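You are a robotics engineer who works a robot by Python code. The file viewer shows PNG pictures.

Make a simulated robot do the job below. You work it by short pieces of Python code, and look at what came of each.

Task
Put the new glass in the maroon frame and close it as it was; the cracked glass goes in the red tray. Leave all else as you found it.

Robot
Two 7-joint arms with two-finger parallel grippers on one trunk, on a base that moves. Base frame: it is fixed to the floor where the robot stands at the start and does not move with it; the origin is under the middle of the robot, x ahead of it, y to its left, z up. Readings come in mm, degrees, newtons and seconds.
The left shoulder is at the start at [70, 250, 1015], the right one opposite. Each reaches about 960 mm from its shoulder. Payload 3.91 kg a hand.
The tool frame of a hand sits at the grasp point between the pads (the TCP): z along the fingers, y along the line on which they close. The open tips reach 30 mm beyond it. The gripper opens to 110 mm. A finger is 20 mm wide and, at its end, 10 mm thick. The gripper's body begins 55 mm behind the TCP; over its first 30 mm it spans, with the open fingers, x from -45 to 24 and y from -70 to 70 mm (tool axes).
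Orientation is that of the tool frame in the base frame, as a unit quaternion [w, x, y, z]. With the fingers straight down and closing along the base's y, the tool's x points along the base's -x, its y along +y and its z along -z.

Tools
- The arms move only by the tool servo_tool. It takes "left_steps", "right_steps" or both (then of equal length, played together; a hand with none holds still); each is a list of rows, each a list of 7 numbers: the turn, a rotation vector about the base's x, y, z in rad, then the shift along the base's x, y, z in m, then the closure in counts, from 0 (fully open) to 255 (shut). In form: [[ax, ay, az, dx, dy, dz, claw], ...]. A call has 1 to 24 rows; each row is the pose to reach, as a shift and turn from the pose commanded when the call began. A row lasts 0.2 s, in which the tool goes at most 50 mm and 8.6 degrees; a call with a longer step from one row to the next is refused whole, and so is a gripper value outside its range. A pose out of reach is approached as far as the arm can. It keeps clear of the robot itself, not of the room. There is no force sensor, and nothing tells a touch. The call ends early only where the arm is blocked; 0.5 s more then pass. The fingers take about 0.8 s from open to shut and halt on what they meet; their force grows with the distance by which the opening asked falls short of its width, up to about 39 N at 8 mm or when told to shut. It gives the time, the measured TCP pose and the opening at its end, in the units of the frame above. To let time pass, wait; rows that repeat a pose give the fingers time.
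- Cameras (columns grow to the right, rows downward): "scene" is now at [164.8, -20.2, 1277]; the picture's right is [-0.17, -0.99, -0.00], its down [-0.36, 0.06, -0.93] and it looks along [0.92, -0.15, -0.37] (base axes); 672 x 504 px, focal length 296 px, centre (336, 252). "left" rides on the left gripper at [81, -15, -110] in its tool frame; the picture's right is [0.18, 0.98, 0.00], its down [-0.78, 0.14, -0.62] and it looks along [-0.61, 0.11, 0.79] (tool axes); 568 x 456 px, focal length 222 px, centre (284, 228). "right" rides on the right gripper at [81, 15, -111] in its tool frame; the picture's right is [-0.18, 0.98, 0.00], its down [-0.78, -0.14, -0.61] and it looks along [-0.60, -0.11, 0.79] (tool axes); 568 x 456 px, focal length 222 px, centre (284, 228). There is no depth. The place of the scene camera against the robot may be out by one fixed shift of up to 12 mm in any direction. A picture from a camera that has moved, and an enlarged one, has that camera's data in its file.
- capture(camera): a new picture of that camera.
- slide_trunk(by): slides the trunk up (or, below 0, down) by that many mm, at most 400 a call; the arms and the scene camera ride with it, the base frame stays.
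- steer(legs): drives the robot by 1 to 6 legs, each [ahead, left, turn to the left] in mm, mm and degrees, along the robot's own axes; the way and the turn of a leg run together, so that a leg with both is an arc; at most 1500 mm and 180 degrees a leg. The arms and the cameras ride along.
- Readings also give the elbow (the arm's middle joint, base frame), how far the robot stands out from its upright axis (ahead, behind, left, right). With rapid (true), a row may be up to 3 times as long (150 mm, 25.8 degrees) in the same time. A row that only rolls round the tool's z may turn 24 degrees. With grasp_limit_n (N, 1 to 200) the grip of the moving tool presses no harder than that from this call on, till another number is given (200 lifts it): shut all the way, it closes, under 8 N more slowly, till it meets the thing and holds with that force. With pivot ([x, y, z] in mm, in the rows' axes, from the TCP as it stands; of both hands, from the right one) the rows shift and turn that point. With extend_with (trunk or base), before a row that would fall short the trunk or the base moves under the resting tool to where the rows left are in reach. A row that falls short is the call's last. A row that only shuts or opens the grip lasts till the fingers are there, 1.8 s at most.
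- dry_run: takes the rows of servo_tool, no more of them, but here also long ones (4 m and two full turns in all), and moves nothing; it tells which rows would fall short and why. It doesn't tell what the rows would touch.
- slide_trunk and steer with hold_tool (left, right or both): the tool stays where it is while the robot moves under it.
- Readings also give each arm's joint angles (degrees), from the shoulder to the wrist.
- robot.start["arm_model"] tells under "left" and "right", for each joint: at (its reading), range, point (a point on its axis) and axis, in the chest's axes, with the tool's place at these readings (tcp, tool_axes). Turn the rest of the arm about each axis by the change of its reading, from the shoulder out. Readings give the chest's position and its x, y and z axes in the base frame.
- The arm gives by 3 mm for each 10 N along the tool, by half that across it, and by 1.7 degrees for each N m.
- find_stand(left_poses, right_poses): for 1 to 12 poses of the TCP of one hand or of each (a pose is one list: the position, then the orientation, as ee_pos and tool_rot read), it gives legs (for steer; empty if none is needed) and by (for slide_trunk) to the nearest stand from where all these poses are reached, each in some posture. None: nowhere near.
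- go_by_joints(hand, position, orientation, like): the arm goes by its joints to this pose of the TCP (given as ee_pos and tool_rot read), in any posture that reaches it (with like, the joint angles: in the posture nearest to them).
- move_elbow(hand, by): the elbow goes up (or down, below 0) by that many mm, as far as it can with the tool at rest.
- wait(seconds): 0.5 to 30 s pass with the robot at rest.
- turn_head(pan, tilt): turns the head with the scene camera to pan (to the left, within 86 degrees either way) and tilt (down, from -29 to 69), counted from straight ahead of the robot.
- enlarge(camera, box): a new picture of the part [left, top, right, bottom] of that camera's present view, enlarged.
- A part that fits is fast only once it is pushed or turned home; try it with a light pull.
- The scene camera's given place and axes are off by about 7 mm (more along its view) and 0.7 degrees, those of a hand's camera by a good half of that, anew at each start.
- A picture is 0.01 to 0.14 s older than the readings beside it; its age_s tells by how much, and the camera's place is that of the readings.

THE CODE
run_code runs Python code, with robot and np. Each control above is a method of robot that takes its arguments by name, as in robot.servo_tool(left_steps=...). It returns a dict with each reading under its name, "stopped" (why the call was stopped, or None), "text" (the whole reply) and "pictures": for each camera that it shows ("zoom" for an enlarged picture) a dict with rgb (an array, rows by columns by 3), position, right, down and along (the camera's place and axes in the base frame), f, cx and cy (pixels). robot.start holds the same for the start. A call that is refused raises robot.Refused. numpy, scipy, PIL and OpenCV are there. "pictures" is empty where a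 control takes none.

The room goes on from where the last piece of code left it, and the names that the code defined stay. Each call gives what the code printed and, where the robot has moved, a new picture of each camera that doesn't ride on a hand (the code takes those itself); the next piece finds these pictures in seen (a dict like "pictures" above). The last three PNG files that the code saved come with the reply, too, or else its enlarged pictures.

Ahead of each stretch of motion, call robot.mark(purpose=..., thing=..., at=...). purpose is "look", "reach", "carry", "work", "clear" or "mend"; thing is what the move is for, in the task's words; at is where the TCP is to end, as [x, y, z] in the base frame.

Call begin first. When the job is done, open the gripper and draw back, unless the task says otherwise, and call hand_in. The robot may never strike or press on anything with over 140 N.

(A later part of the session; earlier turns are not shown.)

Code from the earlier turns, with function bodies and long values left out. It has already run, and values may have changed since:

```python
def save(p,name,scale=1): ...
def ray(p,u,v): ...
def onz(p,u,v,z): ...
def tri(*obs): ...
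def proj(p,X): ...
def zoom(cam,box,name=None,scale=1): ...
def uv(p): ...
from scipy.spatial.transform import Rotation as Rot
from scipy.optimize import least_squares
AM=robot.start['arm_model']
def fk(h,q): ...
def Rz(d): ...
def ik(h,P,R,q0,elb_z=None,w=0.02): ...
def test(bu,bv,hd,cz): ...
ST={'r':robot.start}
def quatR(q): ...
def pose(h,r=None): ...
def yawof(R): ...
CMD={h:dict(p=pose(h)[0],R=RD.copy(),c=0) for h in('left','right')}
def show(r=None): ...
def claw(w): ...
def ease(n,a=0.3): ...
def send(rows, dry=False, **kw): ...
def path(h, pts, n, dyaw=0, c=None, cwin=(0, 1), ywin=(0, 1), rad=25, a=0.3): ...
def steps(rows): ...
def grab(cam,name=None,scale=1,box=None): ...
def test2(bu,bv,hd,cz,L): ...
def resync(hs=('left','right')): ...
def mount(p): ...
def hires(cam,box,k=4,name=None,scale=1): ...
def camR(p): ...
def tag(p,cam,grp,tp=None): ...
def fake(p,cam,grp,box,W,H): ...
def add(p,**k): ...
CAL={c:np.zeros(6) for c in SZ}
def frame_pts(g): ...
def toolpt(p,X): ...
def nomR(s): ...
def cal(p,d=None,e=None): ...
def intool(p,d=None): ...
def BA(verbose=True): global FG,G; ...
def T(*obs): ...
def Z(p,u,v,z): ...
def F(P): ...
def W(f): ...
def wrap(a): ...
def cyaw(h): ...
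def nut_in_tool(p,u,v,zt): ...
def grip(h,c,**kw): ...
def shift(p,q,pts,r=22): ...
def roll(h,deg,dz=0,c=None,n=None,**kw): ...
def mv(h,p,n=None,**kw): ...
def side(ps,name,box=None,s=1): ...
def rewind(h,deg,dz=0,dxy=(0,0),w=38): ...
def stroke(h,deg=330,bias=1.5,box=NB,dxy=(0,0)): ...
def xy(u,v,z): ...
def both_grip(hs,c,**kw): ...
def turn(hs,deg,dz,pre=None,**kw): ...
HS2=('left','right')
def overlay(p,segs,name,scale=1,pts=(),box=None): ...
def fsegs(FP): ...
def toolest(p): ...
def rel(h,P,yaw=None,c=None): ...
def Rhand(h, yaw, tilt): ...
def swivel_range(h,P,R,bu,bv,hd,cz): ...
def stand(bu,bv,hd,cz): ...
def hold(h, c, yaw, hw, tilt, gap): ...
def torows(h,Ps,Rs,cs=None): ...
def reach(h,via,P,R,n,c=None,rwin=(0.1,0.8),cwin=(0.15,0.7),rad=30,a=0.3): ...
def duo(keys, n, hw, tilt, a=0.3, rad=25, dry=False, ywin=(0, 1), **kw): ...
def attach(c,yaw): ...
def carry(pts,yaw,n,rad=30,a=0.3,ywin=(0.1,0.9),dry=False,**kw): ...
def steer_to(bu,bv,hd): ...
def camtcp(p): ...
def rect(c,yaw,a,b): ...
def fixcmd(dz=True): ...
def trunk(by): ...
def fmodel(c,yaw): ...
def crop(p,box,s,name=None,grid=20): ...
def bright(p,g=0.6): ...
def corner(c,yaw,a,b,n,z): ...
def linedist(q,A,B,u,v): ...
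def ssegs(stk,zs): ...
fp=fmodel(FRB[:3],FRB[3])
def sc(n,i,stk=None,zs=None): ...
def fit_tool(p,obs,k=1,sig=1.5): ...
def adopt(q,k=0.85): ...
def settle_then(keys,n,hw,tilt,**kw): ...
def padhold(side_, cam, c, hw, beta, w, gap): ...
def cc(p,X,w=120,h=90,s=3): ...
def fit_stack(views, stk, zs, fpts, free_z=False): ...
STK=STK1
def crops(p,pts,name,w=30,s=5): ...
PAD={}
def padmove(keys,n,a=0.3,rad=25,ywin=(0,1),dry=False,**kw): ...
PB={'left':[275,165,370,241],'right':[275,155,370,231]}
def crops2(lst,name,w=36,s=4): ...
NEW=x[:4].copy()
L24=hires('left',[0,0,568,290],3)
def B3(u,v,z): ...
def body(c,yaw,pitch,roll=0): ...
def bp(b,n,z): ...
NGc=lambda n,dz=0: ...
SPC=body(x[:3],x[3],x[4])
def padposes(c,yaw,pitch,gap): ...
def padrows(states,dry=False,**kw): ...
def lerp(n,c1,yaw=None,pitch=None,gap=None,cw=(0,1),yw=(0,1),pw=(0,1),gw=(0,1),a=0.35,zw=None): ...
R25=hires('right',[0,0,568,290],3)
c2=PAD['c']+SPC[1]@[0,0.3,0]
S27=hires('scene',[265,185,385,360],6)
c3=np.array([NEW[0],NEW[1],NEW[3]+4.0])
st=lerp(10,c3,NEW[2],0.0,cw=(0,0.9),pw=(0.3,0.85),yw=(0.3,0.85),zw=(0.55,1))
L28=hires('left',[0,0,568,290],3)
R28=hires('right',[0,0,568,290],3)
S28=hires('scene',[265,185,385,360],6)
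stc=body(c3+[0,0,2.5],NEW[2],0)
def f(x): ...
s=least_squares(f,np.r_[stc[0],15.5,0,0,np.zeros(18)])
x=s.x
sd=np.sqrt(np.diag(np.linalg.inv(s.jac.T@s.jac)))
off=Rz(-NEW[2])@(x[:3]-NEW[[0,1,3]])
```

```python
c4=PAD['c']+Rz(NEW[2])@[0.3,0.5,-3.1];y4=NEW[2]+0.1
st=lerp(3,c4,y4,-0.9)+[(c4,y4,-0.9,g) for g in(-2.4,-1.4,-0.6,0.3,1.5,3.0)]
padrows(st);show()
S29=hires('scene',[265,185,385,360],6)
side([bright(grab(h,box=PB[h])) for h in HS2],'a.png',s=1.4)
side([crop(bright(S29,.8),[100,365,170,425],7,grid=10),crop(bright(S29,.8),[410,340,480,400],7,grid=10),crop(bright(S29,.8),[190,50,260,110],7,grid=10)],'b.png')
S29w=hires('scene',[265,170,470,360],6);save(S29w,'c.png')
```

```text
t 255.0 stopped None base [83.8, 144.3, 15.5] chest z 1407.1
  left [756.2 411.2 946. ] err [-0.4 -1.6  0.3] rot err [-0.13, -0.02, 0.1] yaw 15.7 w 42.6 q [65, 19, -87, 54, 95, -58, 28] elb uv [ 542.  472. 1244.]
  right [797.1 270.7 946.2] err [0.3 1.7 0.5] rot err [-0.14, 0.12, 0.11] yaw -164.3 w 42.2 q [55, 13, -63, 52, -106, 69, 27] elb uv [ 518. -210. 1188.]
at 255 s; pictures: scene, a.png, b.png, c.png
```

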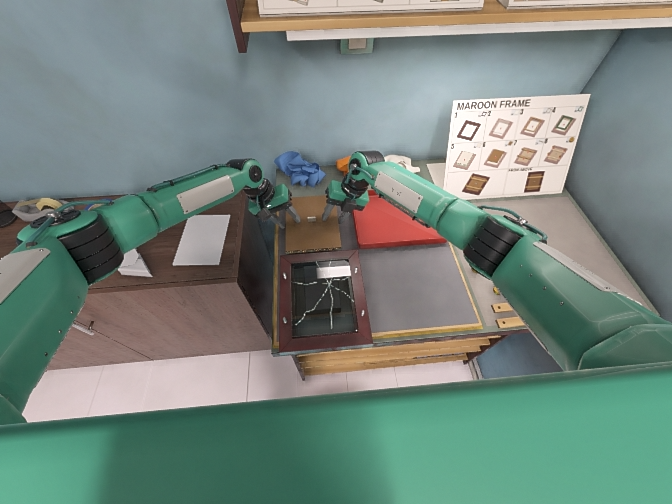

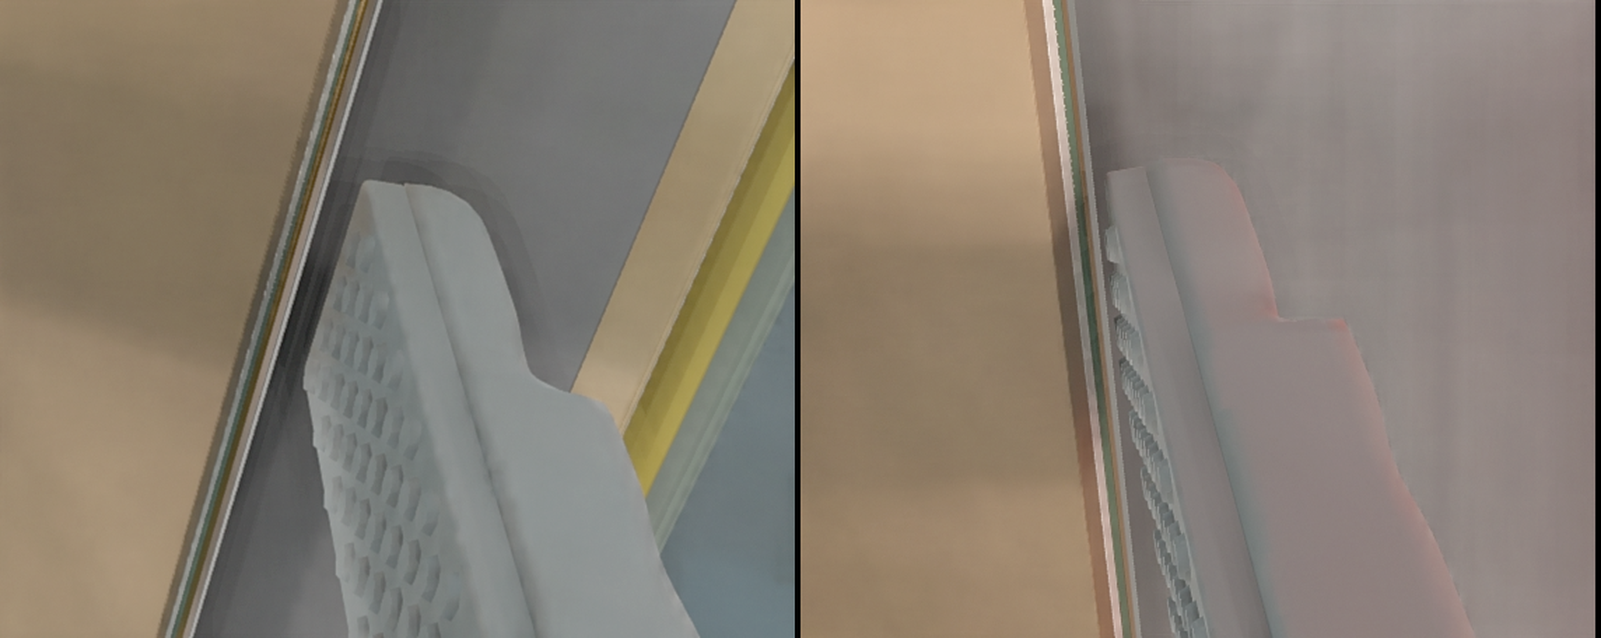

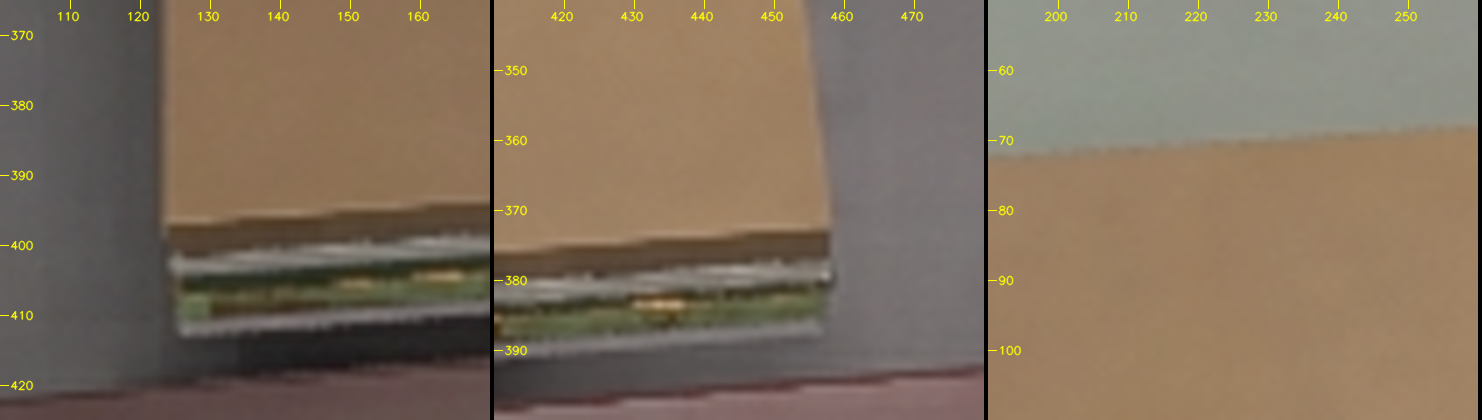

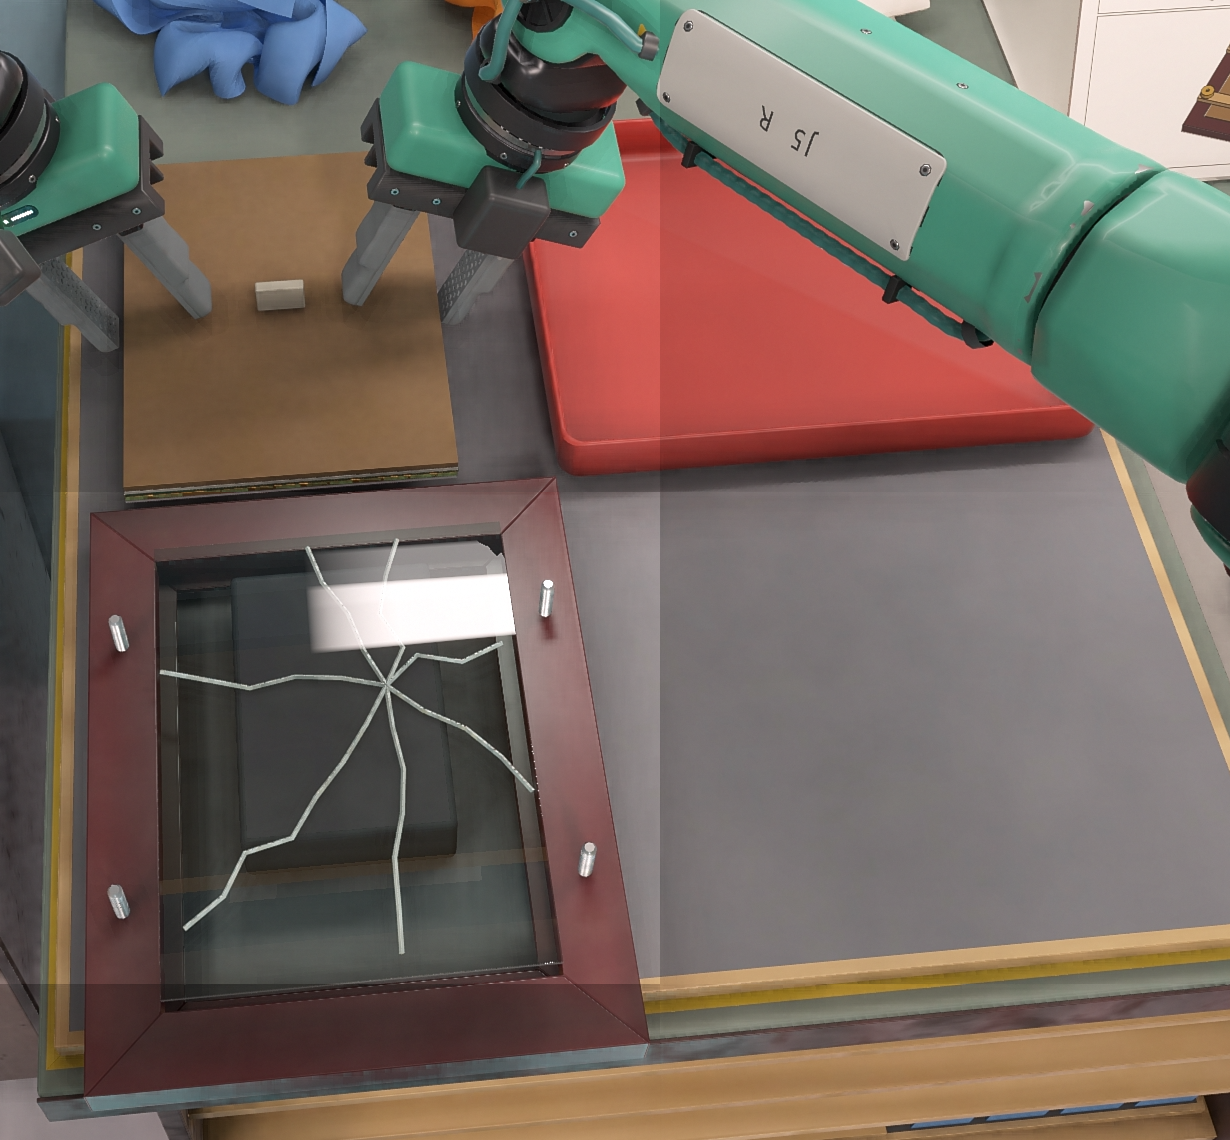

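```python
def stand2(bu,bv,hd,cz):
    o=[]
    L=[('trayL','left',*padhold(90,-1,(845,-141,896),103.7,12,35,0)),('trayR','right',*padhold(-90,1,(845,-141,896),103.7,12,35,0)),
       ('newL','left',*padhold(90,-1,(839,123,903),78.5,24,46,0)),('newR','right',*padhold(-90,1,(839,123,903),78.5,24,46,0)),
       ('blkL','left',*padhold(90,-1,(593,107,921),78.5,24,46,0)),('blkR','right',*padhold(-90,1,(593,107,921),78.5,24,46,0)),
       ('sqR','right',*hold('right',(593,107,921),0,78.5,0,0)),('studR','right',np.array([655,12,946]),Rhand('right',0,0)),('studL','left',np.array([531,202,946]),Rhand('left',0,0))]
    for n,h,P,R in L: o.append((n,swivel_range(h,P,R,bu,bv,hd,cz)))
    print((bu,bv,hd,cz),o)
for s_ in [(170,10,0,1407),(150,30,-5,1407),(180,40,-8,1407)]: stand2(*s_)
tc=xy(845,-141,925);tsg=rect(tc,15.3,105.5,133)
overlay(S29w,tsg,'a.png',1,box=(480,80,1230,520));overlay(R25,tsg,'b.png',0.6);overlay(L24,tsg,'c.png',0.6)
```

```text
(170, 10, 0, 1407) [('trayL', (1160, 1320)), ('trayR', (1120, 1360)), ('newL', (1120, 1320)), ('newR', (1120, 1320)), ('blkL', (1040, 1360)), ('blkR', (1040, 1360)), ('sqR', (1040, 1080)), ('studR', (1080, 1160)), ('studL', (1040, 1360))]
(150, 30, -5, 1407) [('trayL', (1160, 1320)), ('trayR', (1160, 1320)), ('newL', (1120, 1320)), ('newR', (1160, 1320)), ('blkL', (1040, 1360)), ('blkR', (1040, 1360)), ('sqR', (1080, 1160)), ('studR', (1080, 1240)), ('studL', (1040, 1360))]
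(180, 40, -8, 1407) [('trayL', (1120, 1360)), ('trayR', (1120, 1360)), ('newL', (1080, 1360)), ('newR', (1120, 1320)), ('blkL', (1040, 1360)), ('blkR', (1040, 1360)), ('sqR', (1080, 1120)), ('studR', (1080, 1200)), ('studL', (1040, 1360))]
at 255 s; pictures: a.png, b.png, c.png
```

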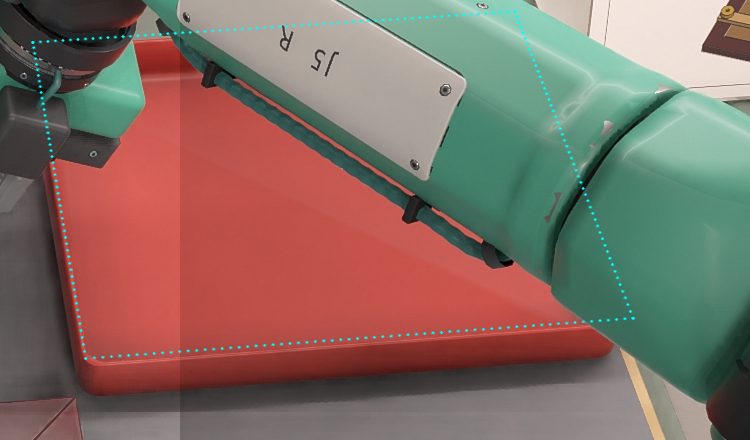

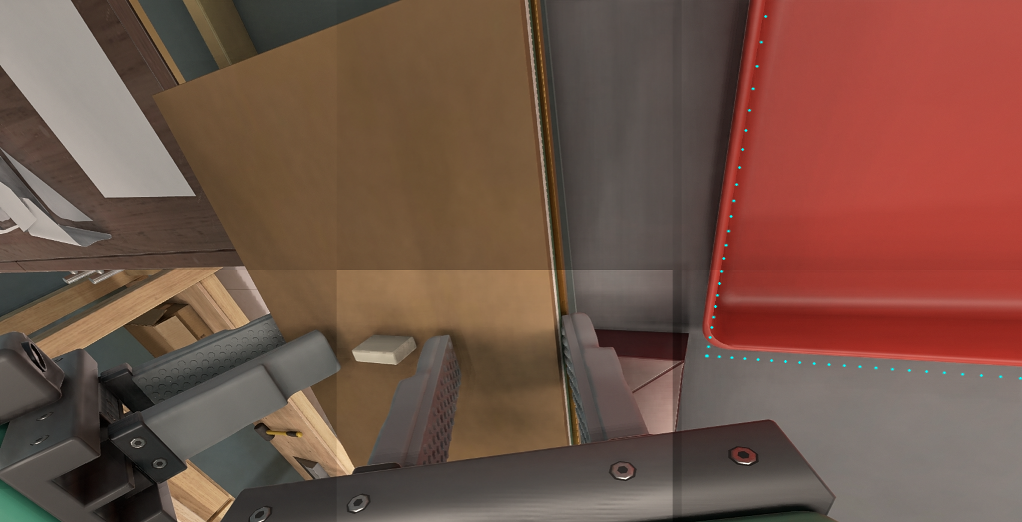

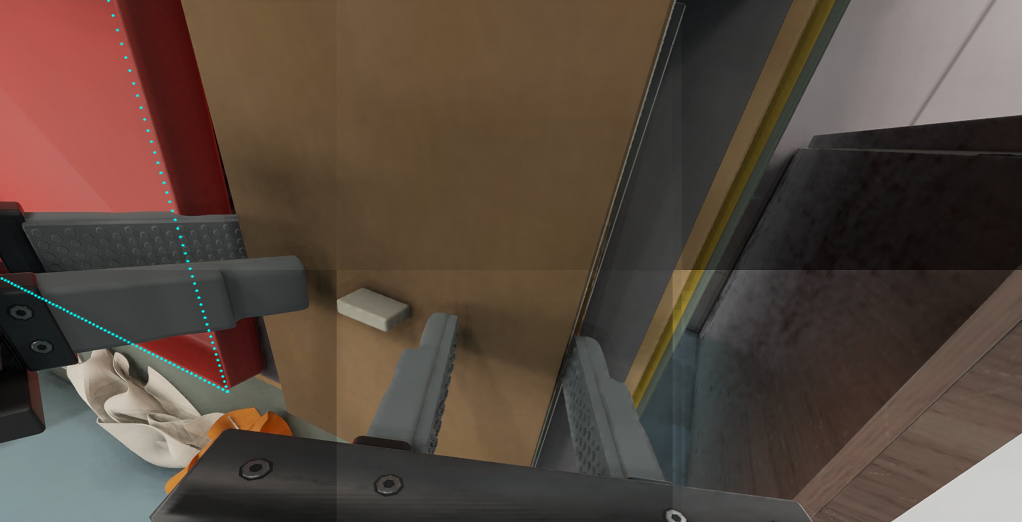

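```python
show()
s0=hires('scene',[120,100,600,480],3,'s0.png')
l0=grab('left');r0=grab('right');side([l0,r0],'h0.png')
print(CAL)
```

```text
t 255.0 stopped None base [83.8, 144.3, 15.5] chest z 1407.1
  left [756.2 411.2 946. ] err [-0.4 -1.6  0.3] rot err [-0.13, -0.02, 0.1] yaw 15.7 w 42.6 q [65, 19, -87, 54, 95, -58, 28] elb uv [ 542.  472. 1244.]
  right [797.1 270.7 946.2] err [0.3 1.7 0.5] rot err [-0.14, 0.12, 0.11] yaw -164.3 w 42.2 q [55, 13, -63, 52, -106, 69, 27] elb uv [ 518. -210. 1188.]
{'scene': array([ 2.1,  3.8, -3.2,  0.2,  0. , -0.1]), 'left': array([-0.5,  1.6,  5.6, -0.3,  0. , -0.2]), 'right': array([ 0.4,  2.9, -0.2, -0.3,  0.2,  0. ])}
at 255 s; pictures: s0.png, h0.png
```

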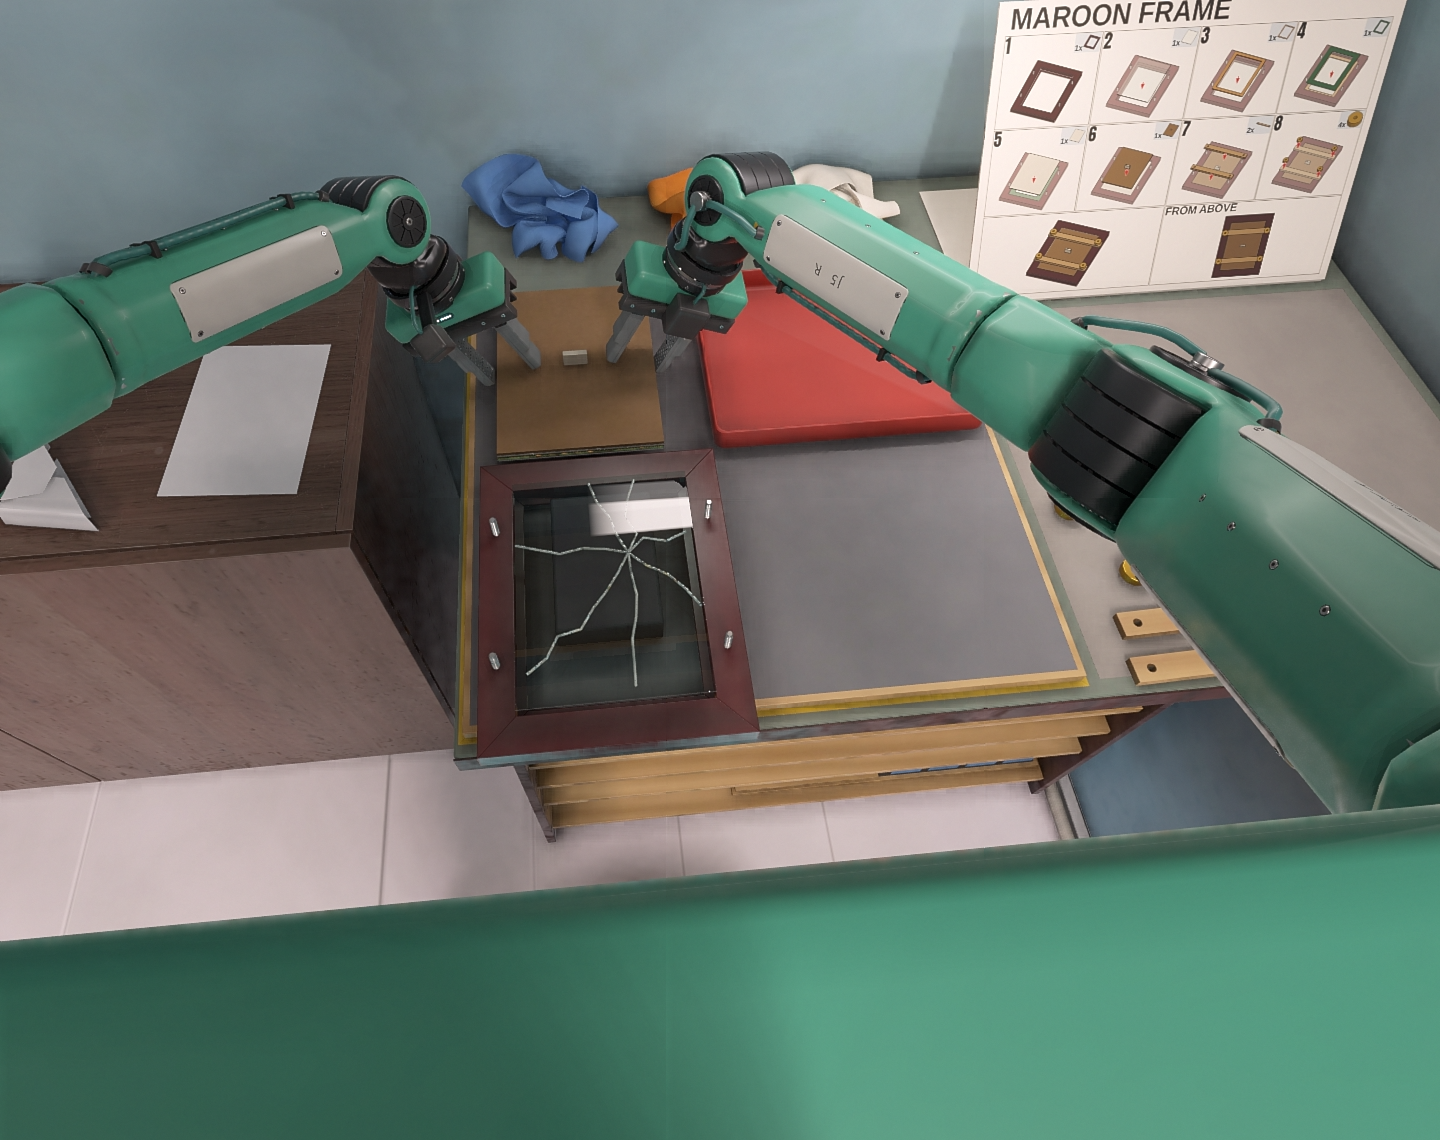

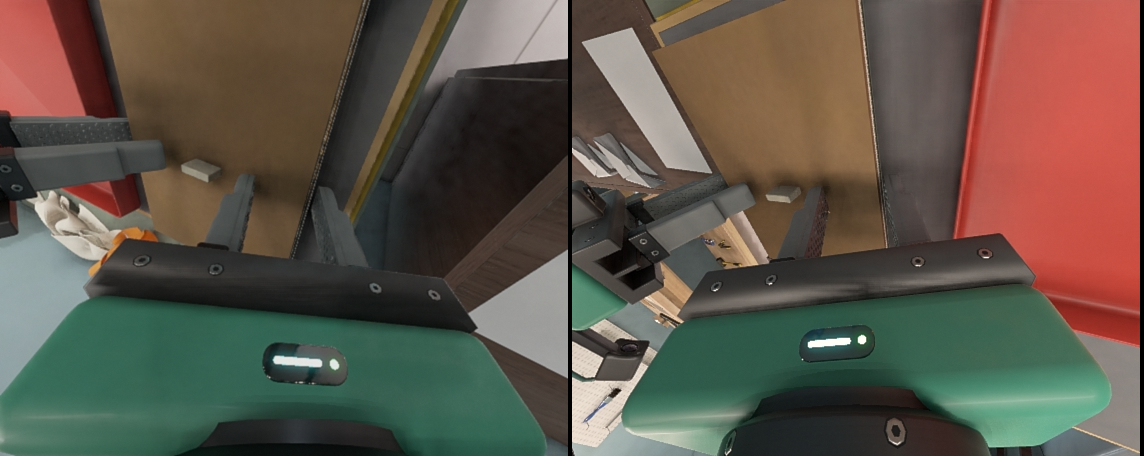

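```python
print(AM['left']['range'],AM['right']['range'])
def sw2(h,P,R,bu,bv,hd,cz):
    Pc=Rz(-hd)@(np.array(P)-[bu,bv,cz]);Rc=Rz(-hd)@R;lo,hi=np.array(AM[h]['range']).T;ok=[];qq=None
    for j7 in (-100,100):
        q0=np.array([45,20,-70,80,80,-70,j7]) if h=='left' else np.array([45,20,-60,80,-110,75,j7])
        for ez in range(1080,1400,60):
            q,e,pts=ik(h,Pc,Rc,q0.astype(float),elb_z=ez-cz)
            m=np.minimum(q-lo,hi-q).min()
            if e<0.5 and m>6 and abs(pts[3][2]+cz-ez)<15: ok.append(ez);qq=q
        if ok: break
    return (ok[0],ok[-1],np.round(qq).astype(int).tolist()) if ok else None
for st in [(119,117,0.2,1407),(150,30,-5,1407)]:
    print(st)
    for n,h,a in [('nearL-','left',(180,-1,(593,107,922),103.7,12,35,0)),('nearL+','left',(180,1,(593,107,922),103.7,12,35,0)),('farR','right',(0,1,(593,107,922),103.7,12,35,0)),
                  ('trayL-','left',(90,-1,(846,-138,896),103.7,12,35,0)),('trayR','right',(-90,1,(846,-138,896),103.7,12,35,0)),
                  ('newL-','left',(90,-1,(839,123,903),78.5,24,46,0)),('newR','right',(-90,1,(839,123,903),78.5,24,46,0))]:
        print('  ',n,sw2(h,*padhold(*a),*st))
print({k:v for k,v in ST['r'].items() if k not in('text','pictures')})
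```

```text
[[-66.0, 170.0], [-23.0, 147.0], [-147.0, 147.0], [2.0, 144.0], [-164.0, 164.0], [-115.0, 115.0], [-172.0, 172.0]] [[-66.0, 170.0], [-23.0, 147.0], [-147.0, 147.0], [2.0, 144.0], [-164.0, 164.0], [-115.0, 115.0], [-172.0, 172.0]]
(119, 117, 0.2, 1407)
   nearL- (1080, 1380, [88, 1, -134, 112, 56, -58, 37])
   nearL+ (1260, 1380, [88, 1, -134, 112, 56, -58, -143])
   farR (1140, 1380, [88, 3, -132, 72, -63, 55, -34])
   trayL- None
   trayR (1200, 1320, [78, 27, -126, 41, -48, 54, 0])
   newL- (1140, 1320, [79, 10, -127, 46, 139, -45, -166])
   newR (1140, 1320, [79, 10, -126, 46, -41, 45, 15])
(150, 30, -5, 1407)
   nearL- (1080, 1320, [78, 25, -130, 126, 40, -70, 34])
   nearL+ (1260, 1320, [78, 25, -130, 126, 40, -70, -145])
   farR (1140, 1380, [88, -15, -137, 62, -52, 55, -34])
   trayL- (1140, 1320, [79, -2, -131, 43, 125, -47, -140])
   trayR (1140, 1320, [78, 20, -122, 50, -60, 52, 15])
   newL- (1140, 1320, [77, 33, -115, 66, 120, -44, -159])
   newR (1140, 1320, [79, -7, -134, 41, -34, 43, 19])
{'stopped': None, 'clock': 255.0, 'left_ee_pos': [756.2, 411.2, 946.0], 'left_tool_rot': [0.036, -0.132, 0.969, -0.206], 'left_gripper_width': 42.6, 'left_joint angles': [64.7, 19.0, -87.0, 54.3, 94.8, -57.6, 28.4], 'left_elbow': [398.4, 598.5, 1244.5], 'right_ee_pos': [797.1, 270.7, 946.2], 'right_tool_rot': [-0.206, 0.969, 0.135, -0.022], 'right_gripper_width': 42.2, 'right_joint angles': [54.9, 13.0, -62.6, 51.7, -106.4, 69.0, 26.6], 'right_elbow': [555.3, -65.9, 1187.7], "left joints allow a turn about the tool's z of": [200.0, -140.0], "right joints allow a turn about the tool's z of": [150.0, -190.0], 'trunk travel left (down, up)': [-842.0, 98.0], 'robot x, y, heading': [83.8, 144.3, 15.5], 'stands out': [825.0, 290.0, 436.0, 410.0], 'chest position':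 [93.3, 144.4, 1407.1], 'chest axes': [[0.9658, 0.2594, -0.0048], [-0.2594, 0.9658, -0.0001], [0.0046, 0.0013, 1.0]], 'head pan, tilt': [-5.1, 55.9]}
at 255 s; pictures: none, as the robot has not moved
```

```python
cg=np.array([STK[0],STK[1],921.2]);PHc={'left':(180,-1),'right':(0,1)}
tg={h:padhold(STK[2]+PHc[h][0],PHc[h][1],cg,103.7,12,38,5) for h in HS2}
n=20
rows={}
rows['left']=reach('left',[CMD['left']['p']+[0,0,50],tg['left'][0]+[0,0,48]],*tg['left'],n,c=claw(38),rwin=(0.1,0.86),cwin=(0.15,0.6),rad=30)
rows['right']=reach('right',[CMD['right']['p']+[0,0,45],tg['right'][0]+[0,0,34]],*tg['right'],n,c=claw(38),rwin=(0.18,0.85),cwin=(0.2,0.6),rad=25)
print([steps(rows[h]) for h in HS2]);print(send(rows,dry=True))
for i in range(n):
    o=[]
    for h in HS2:
        P=CMD[h]['p']+rows[h][i,3:6]*1000;R=Rot.from_rotvec(rows[h][i,:3]).as_matrix()@CMD[h]['R']
        tips=[uv(P+R@[x,y,30.8]) for x in(-10,10) for y in(-30,-19,19,30)];lo=min(tips,key=lambda t:t[2])
        o+=[uv(P).round().tolist(),'low',lo.round().tolist(),'cam',uv(P+R@[81,0,-110]).round().tolist()]
    print(i,*o)
```

```text
[(np.float64(30.9), np.float64(8.9)), (np.float64(16.0), np.float64(9.7))]
every row is in reach
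0 [839.0, 199.0, 948.0] low [829.0, 213.0, 908.0] cam [756.0, 243.0, 1048.0] [840.0, 49.0, 947.0] low [830.0, 34.0, 907.0] cam [919.0, 5.0, 1049.0]
1 [839.0, 199.0, 956.0] low [829.0, 213.0, 916.0] cam [756.0, 243.0, 1055.0] [840.0, 49.0, 951.0] low [830.0, 34.0, 911.0] cam [919.0, 5.0, 1053.0]
2 [839.0, 199.0, 969.0] low [829.0, 213.0, 928.0] cam [756.0, 243.0, 1068.0] [840.0, 49.0, 958.0] low [830.0, 34.0, 917.0] cam [919.0, 5.0, 1060.0]
3 [835.0, 197.0, 986.0] low [825.0, 212.0, 946.0] cam [752.0, 242.0, 1085.0] [840.0, 49.0, 967.0] low [830.0, 34.0, 927.0] cam [919.0, 5.0, 1069.0]
4 [815.0, 192.0, 996.0] low [808.0, 209.0, 956.0] cam [734.0, 241.0, 1094.0] [838.0, 50.0, 979.0] low [828.0, 35.0, 938.0] cam [917.0, 6.0, 1081.0]
5 [788.0, 185.0, 997.0] low [785.0, 204.0, 957.0] cam [709.0, 240.0, 1094.0] [828.0, 54.0, 989.0] low [820.0, 38.0, 948.0] cam [910.0, 17.0, 1091.0]
6 [758.0, 177.0, 998.0] low [760.0, 198.0, 959.0] cam [683.0, 238.0, 1094.0] [813.0, 59.0, 990.0] low [809.0, 42.0, 950.0] cam [899.0, 38.0, 1095.0]
7 [728.0, 169.0, 998.0] low [735.0, 191.0, 961.0] cam [658.0, 236.0, 1095.0] [798.0, 65.0, 990.0] low [798.0, 46.0, 950.0] cam [884.0, 60.0, 1097.0]
8 [698.0, 161.0, 999.0] low [710.0, 184.0, 963.0] cam [634.0, 233.0, 1095.0] [784.0, 71.0, 990.0] low [787.0, 51.0, 951.0] cam [867.0, 82.0, 1098.0]
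9 [668.0, 153.0, 999.0] low [685.0, 175.0, 965.0] cam [610.0, 229.0, 1097.0] [769.0, 77.0, 990.0] low [776.0, 57.0, 951.0] cam [847.0, 104.0, 1099.0]
10 [639.0, 145.0, 1000.0] low [660.0, 166.0, 968.0] cam [587.0, 224.0, 1099.0] [754.0, 82.0, 990.0] low [765.0, 64.0, 951.0] cam [825.0, 124.0, 1099.0]
11 [609.0, 137.0, 1001.0] low [580.0, 130.0, 968.0] cam [564.0, 218.0, 1101.0] [739.0, 88.0, 990.0] low [753.0, 71.0, 952.0] cam [800.0, 143.0, 1099.0]
12 [579.0, 129.0, 1001.0] low [551.0, 128.0, 967.0] cam [541.0, 211.0, 1104.0] [724.0, 94.0, 990.0] low [742.0, 79.0, 952.0] cam [773.0, 160.0, 1099.0]
13 [549.0, 121.0, 1002.0] low [523.0, 125.0, 967.0] cam [519.0, 203.0, 1107.0] [709.0, 100.0, 989.0] low [730.0, 87.0, 952.0] cam [745.0, 175.0, 1098.0]
14 [522.0, 113.0, 1003.0] low [498.0, 123.0, 966.0] cam [498.0, 194.0, 1110.0] [696.0, 105.0, 986.0] low [719.0, 95.0, 949.0] cam [718.0, 186.0, 1093.0]
15 [501.0, 108.0, 995.0] low [478.0, 118.0, 959.0] cam [478.0, 189.0, 1103.0] [690.0, 107.0, 976.0] low [713.0, 97.0, 940.0] cam [712.0, 188.0, 1084.0]
16 [496.0, 106.0, 978.0] low [473.0, 116.0, 942.0] cam [473.0, 187.0, 1086.0] [689.0, 107.0, 967.0] low [712.0, 98.0, 931.0] cam [711.0, 189.0, 1075.0]
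17 [496.0, 106.0, 966.0] low [473.0, 116.0, 929.0] cam [473.0, 187.0, 1073.0] [689.0, 107.0, 961.0] low [712.0, 98.0, 924.0] cam [711.0, 189.0, 1068.0]
18 [496.0, 106.0, 958.0] low [473.0, 116.0, 921.0] cam [473.0, 187.0, 1065.0] [689.0, 107.0, 957.0] low [712.0, 98.0, 920.0] cam [711.0, 189.0, 1064.0]
19 [496.0, 106.0, 955.0] low [473.0, 116.0, 919.0] cam [473.0, 187.0, 1063.0] [689.0, 107.0, 955.0] low [712.0, 98.0, 919.0] cam [711.0, 189.0, 1063.0]
at 255 s; pictures: scene
```

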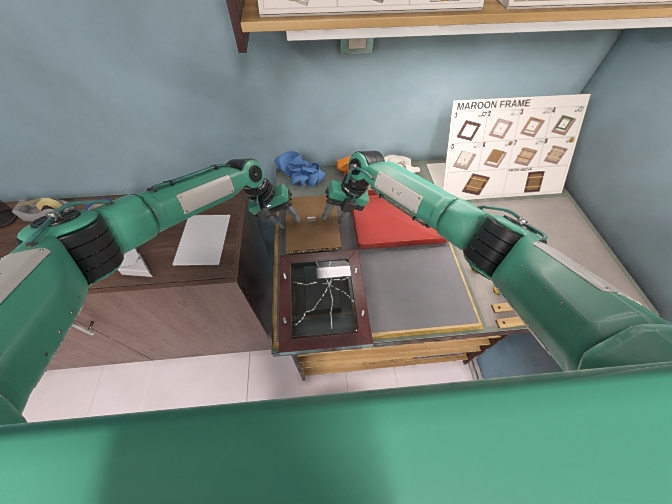

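```python
n=24;ov=Rz(15.5)@[0,1,0.]
rows={}
rows['left']=reach('left',[CMD['left']['p']+[0,0,50]+5*ov,tg['left'][0]+[0,0,48]],*tg['left'],n,c=claw(38),rwin=(0.1,0.86),cwin=(0.15,0.6),rad=30)
rows['right']=reach('right',[CMD['right']['p']+[0,0,45]-5*ov,tg['right'][0]+[0,0,34]],*tg['right'],n,c=claw(38),rwin=(0.17,0.86),cwin=(0.2,0.6),rad=25)
print([steps(rows[h]) for h in HS2])
robot.mark(purpose='reach',thing='cracked glass',at=tg['left'][0].tolist())
send(rows);show()
PAD.update(c=cg.copy(),yaw=float(STK[2]),gap=5.,ph=PHc,hw=103.7,beta=12,w=38,pitch=0.)
l1=grab('left');r1=grab('right');side([l1,r1],'h1.png')
```

```text
[(np.float64(25.8), np.float64(7.5)), (np.float64(13.4), np.float64(7.8))]
t 260.1 stopped None base [83.8, 144.3, 15.5] chest z 1406.0
  left [451.1 231.1 956.9] err [ 0.7 -2.4  1.6] rot err [-0.01, -0.13, 0.13] yaw -74.2 w 38.3 q [73, 12, -119, 114, 48, -75, 27] elb uv [ 568.  427. 1283.]
  right [637.8 286.9 955.8] err [1.5 1.4 0.5] rot err [-0.28, 0.33, -0.01] yaw -74.4 w 38.3 q [59, 12, -82, 72, -109, 88, -31] elb uv [ 529. -200. 1204.]
at 260 s; pictures: scene, h1.png
```

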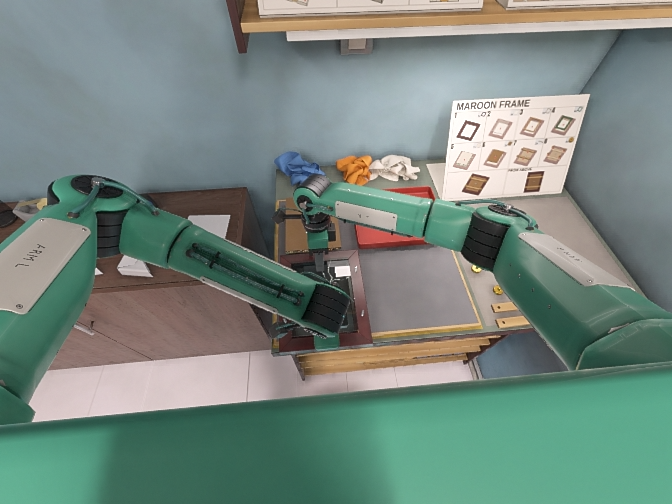

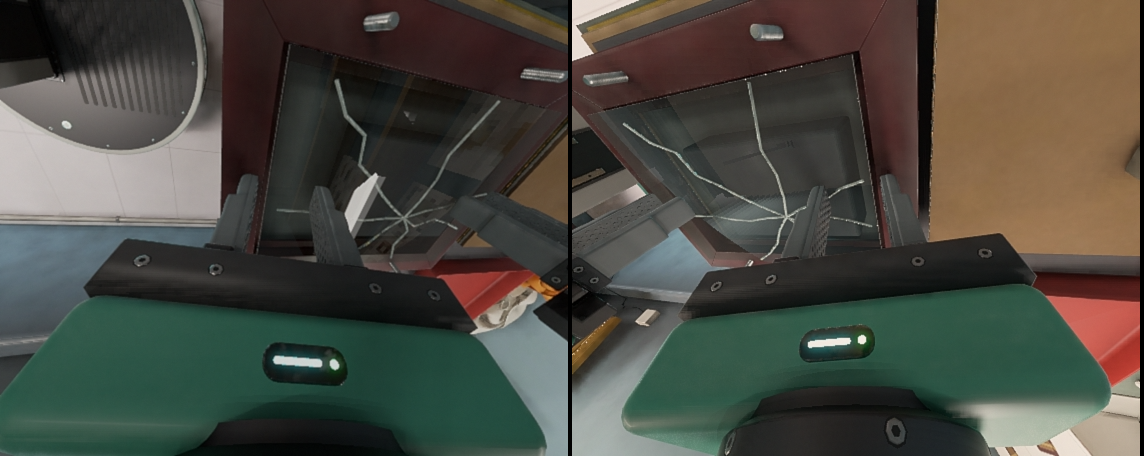

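```python
l1=hires('left',[180,0,568,280],3);r1=hires('right',[0,0,380,280],3)
segs=fsegs(fp)+rect([STK[0],STK[1],926],STK[2],103.7,78.5)
pts=[fp['s'+n] for n in('NL','NR','FL','FR')]
overlay(bright(l1),segs,'l1.png',pts=pts);overlay(bright(r1),segs,'r1.png',pts=pts)
crops2([(l1,fp['sNL']),(l1,fp['sFL']),(l1,fp['iNL']),(r1,fp['sFL']),(r1,fp['sNL']),(r1,fp['iFL'])],'c1.png',w=36,s=3)
```

```text
[637.4  62.6] [1156.3  231. ] [308.2 125. ] [546.4  93.8] [ 40.8 242.2] [857.3 151.4]
at 260 s; pictures: l1.png, r1.png, c1.png
```

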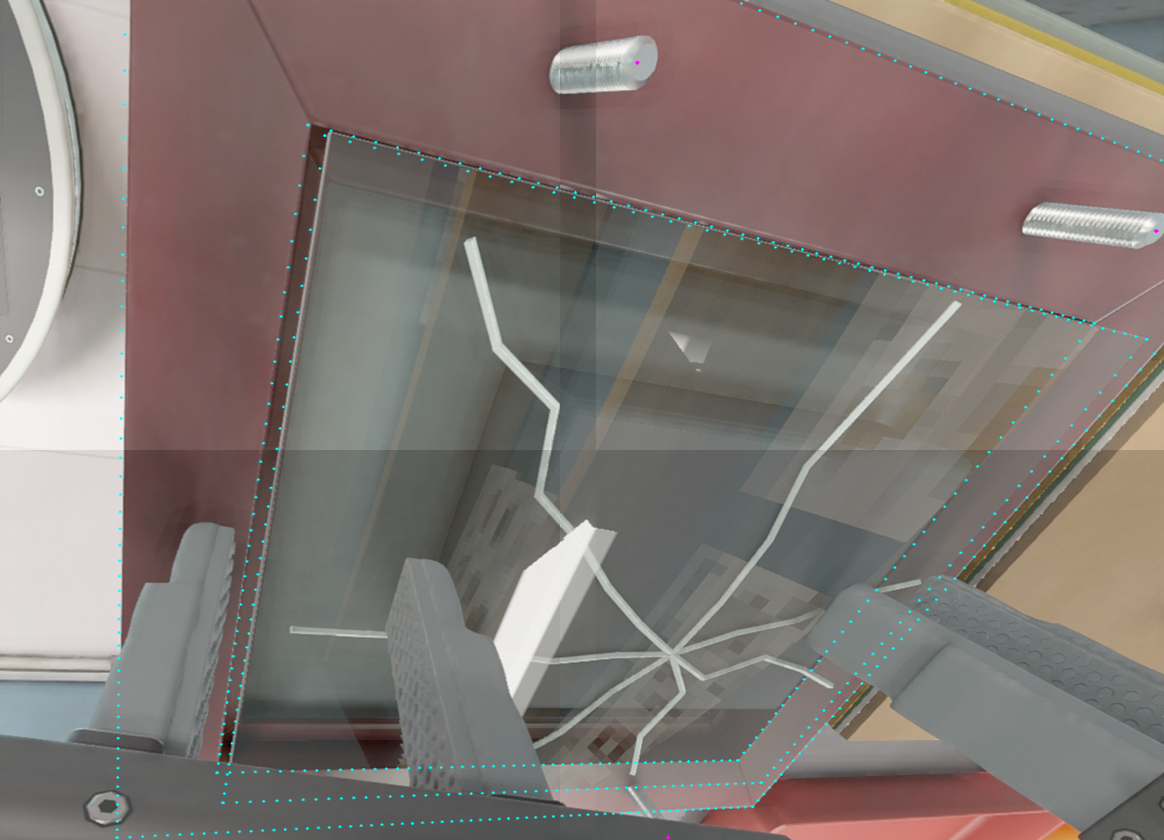

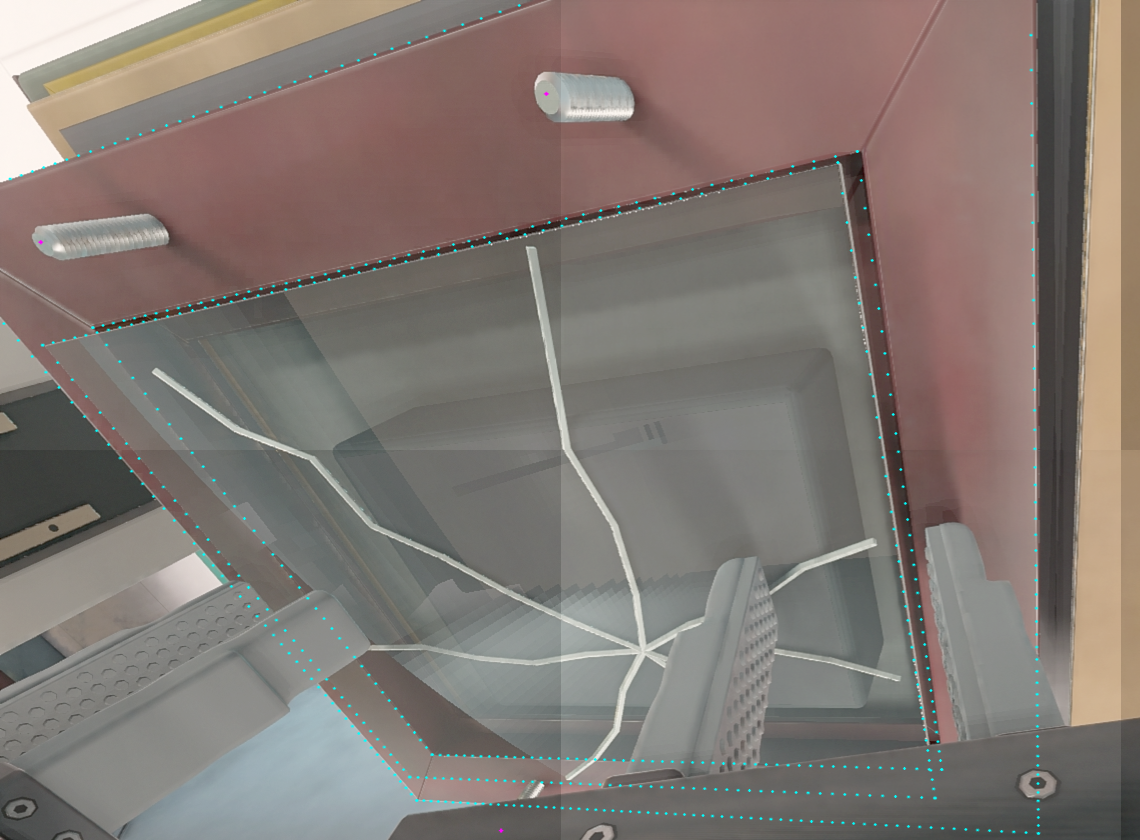

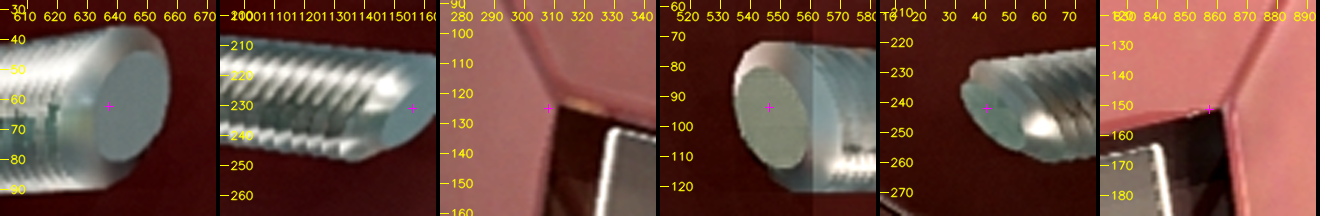

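```python
robot.mark(purpose='reach',thing='cracked glass',at=padposes(cg,PAD['yaw'],0,-2.8)['left'][0].tolist())
padrows(lerp(5,cg,gap=-2.8))
la=grab('left');ra=grab('right')
robot.mark(purpose='carry',thing='cracked glass',at=padposes(cg+[0,0,10],PAD['yaw'],0,-2.8)['left'][0].tolist())
padrows(lerp(4,cg+[0,0,10]));show()
lb=grab('left');rb=grab('right')
side([la,lb],'l2.png',box=[150,0,568,300],s=1.6);side([ra,rb],'r2.png',box=[0,0,418,300],s=1.6)
print(shift(la,lb,[(403,215),(362,150),(482,120),(300,210)]),shift(ra,rb,[(214,217),(188,150),(85,145),(285,185)]))
```

```text
t 262.2 stopped None base [83.8, 144.3, 15.5] chest z 1406.0
  left [457.  234.7 966.8] err [-0.9 -0.9  1.5] rot err [-0.06, 0.2, 0.2] yaw -74.2 w 38.8 q [74, 12, -118, 115, 50, -75, 26] elb uv [ 568.  433. 1289.]
  right [629.7 284.1 965.6] err [0.9 0.7 0.3] rot err [-0.25, 0.01, -0.1] yaw -74.5 w 38.8 q [59, 13, -82, 75, -109, 89, -29] elb uv [ 531. -207. 1206.]
[(0, 0, 0.95), (0, 0, 0.97), (0, 0, 0.97), (0, 0, 0.93)] [(0, 0, 0.95), (0, 0, 0.92), (-1, 0, 0.93), (0, 0, 0.86)]
at 262 s; pictures: scene, l2.png, r2.png
```

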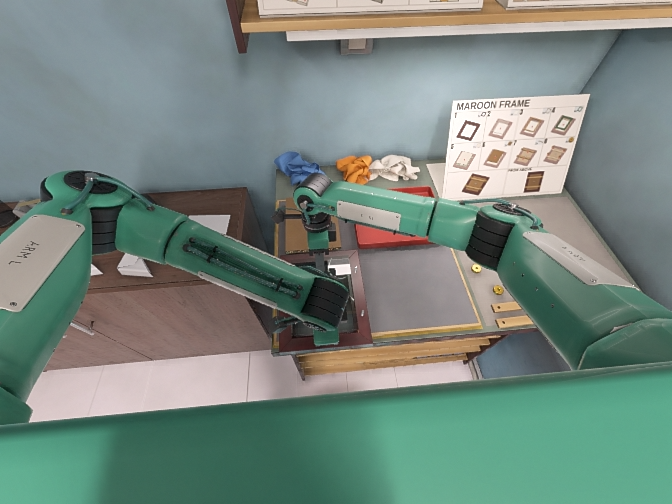

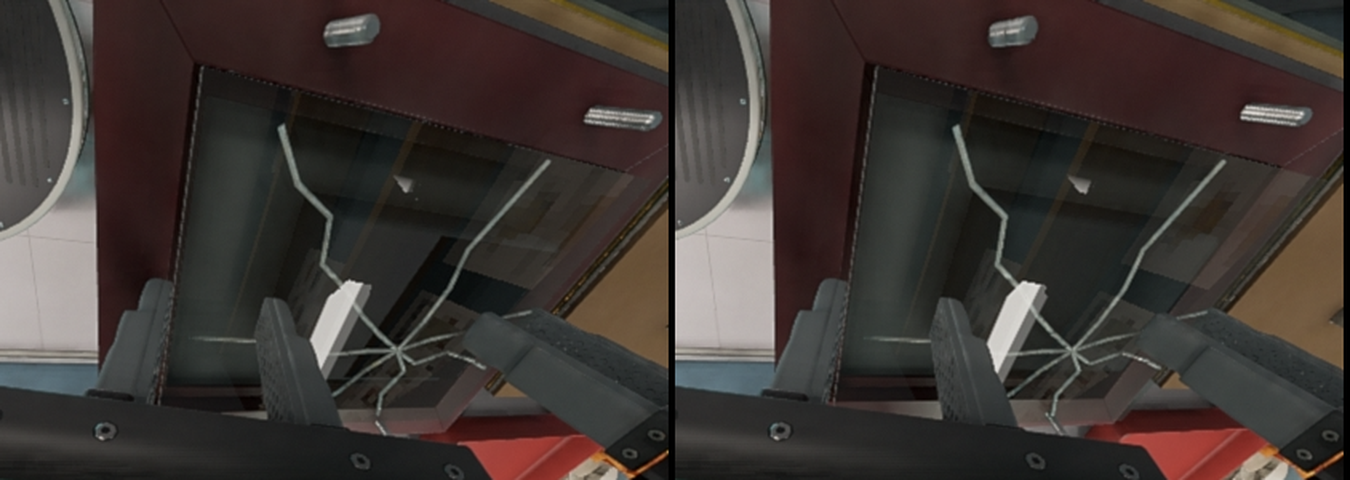

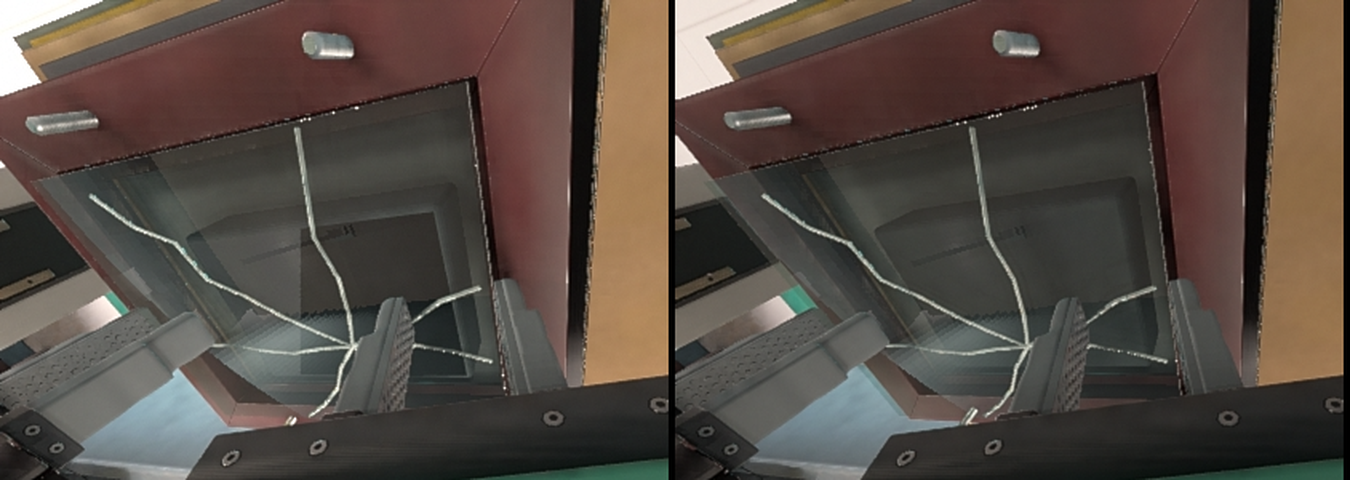

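```python
def padpath(pts,n,yaw=None,yw=(0.1,1),rad=25,a=0.3,pitch=None,gap=None):
    c0=PAD['c'];CMD['tmp']=dict(p=c0,c=0);X=path('tmp',pts,n,rad=rad,a=a)[:,3:6]*1000+c0;del CMD['tmp']
    S=lerp(n,pts[-1],yaw=yaw,yw=yw,a=a,pitch=pitch,gap=gap)
    return [(X[i],)+S[i][1:] for i in range(n)]
y1=15.5-90+5.2
S1=padpath([PAD['c']+[0,0,24],xy(740,-5,955)],24,yaw=y1,yw=(0.08,1),rad=16)
print(padrows(S1,dry=True))
for s in S1[:8]: print(uv(s[0]).round(1),round(s[1],1))
```

```text
([(np.float64(17.6), np.float64(5.5)), (np.float64(17.3), np.float64(5.5))], 'every row is in reach')
[592.6 106.9 932.1] 15.6
[592.6 106.9 934.6] 15.6
[592.6 106.9 938.8] 15.6
[592.6 106.9 944.7] 15.6
[595.1 105.  951.5] 13.5
[601.8  99.9 954.9] 9.3
[610.5  93.3 955.2] 4.3
[620.2  85.9 955.2] -1.2
at 262 s; pictures: scene
```

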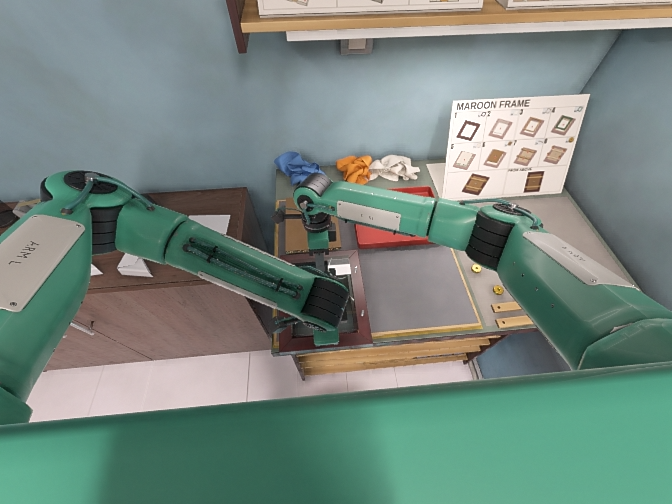

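```python
robot.mark(purpose='carry',thing='cracked glass',at=padposes(*S1[-1])['left'][0].tolist())
padrows(S1);show()
lc=grab('left');rc=grab('right');side([lc,rc],'h3.png')
print(shift(lb,lc,[(403,215),(362,150),(482,120),(300,210)]),shift(rb,rc,[(214,217),(188,150),(85,145),(285,185)]))
```

```text
t 267.3 stopped None base [83.8, 144.3, 15.5] chest z 1404.6
  left [684.5 274.1 989. ] err [ 0.8  0.7 -0.1] rot err [0.04, 0.27, 0.47] yaw -158.8 w 38.9 q [84, 11, -118, 78, 94, -50, -108] elb uv [ 585.  415. 1360.]
  right [747.7 104.6 989.1] err [ 1.2 -2.9  0. ] rot err [-0.31, -0.13, -0.2] yaw -159.5 w 39.0 q [52, 36, -64, 83, -110, 80, 34] elb uv [ 454. -358. 1204.]
[(0, 0, 0.86), (0, 0, 0.81), (-5, 5, 0.86), (0, 0, 0.64)] [(0, 0, 0.73), (1, 0, 0.9), (0, -1, 0.89), (-1, 0, 0.7)]
at 267 s; pictures: scene, h3.png
```

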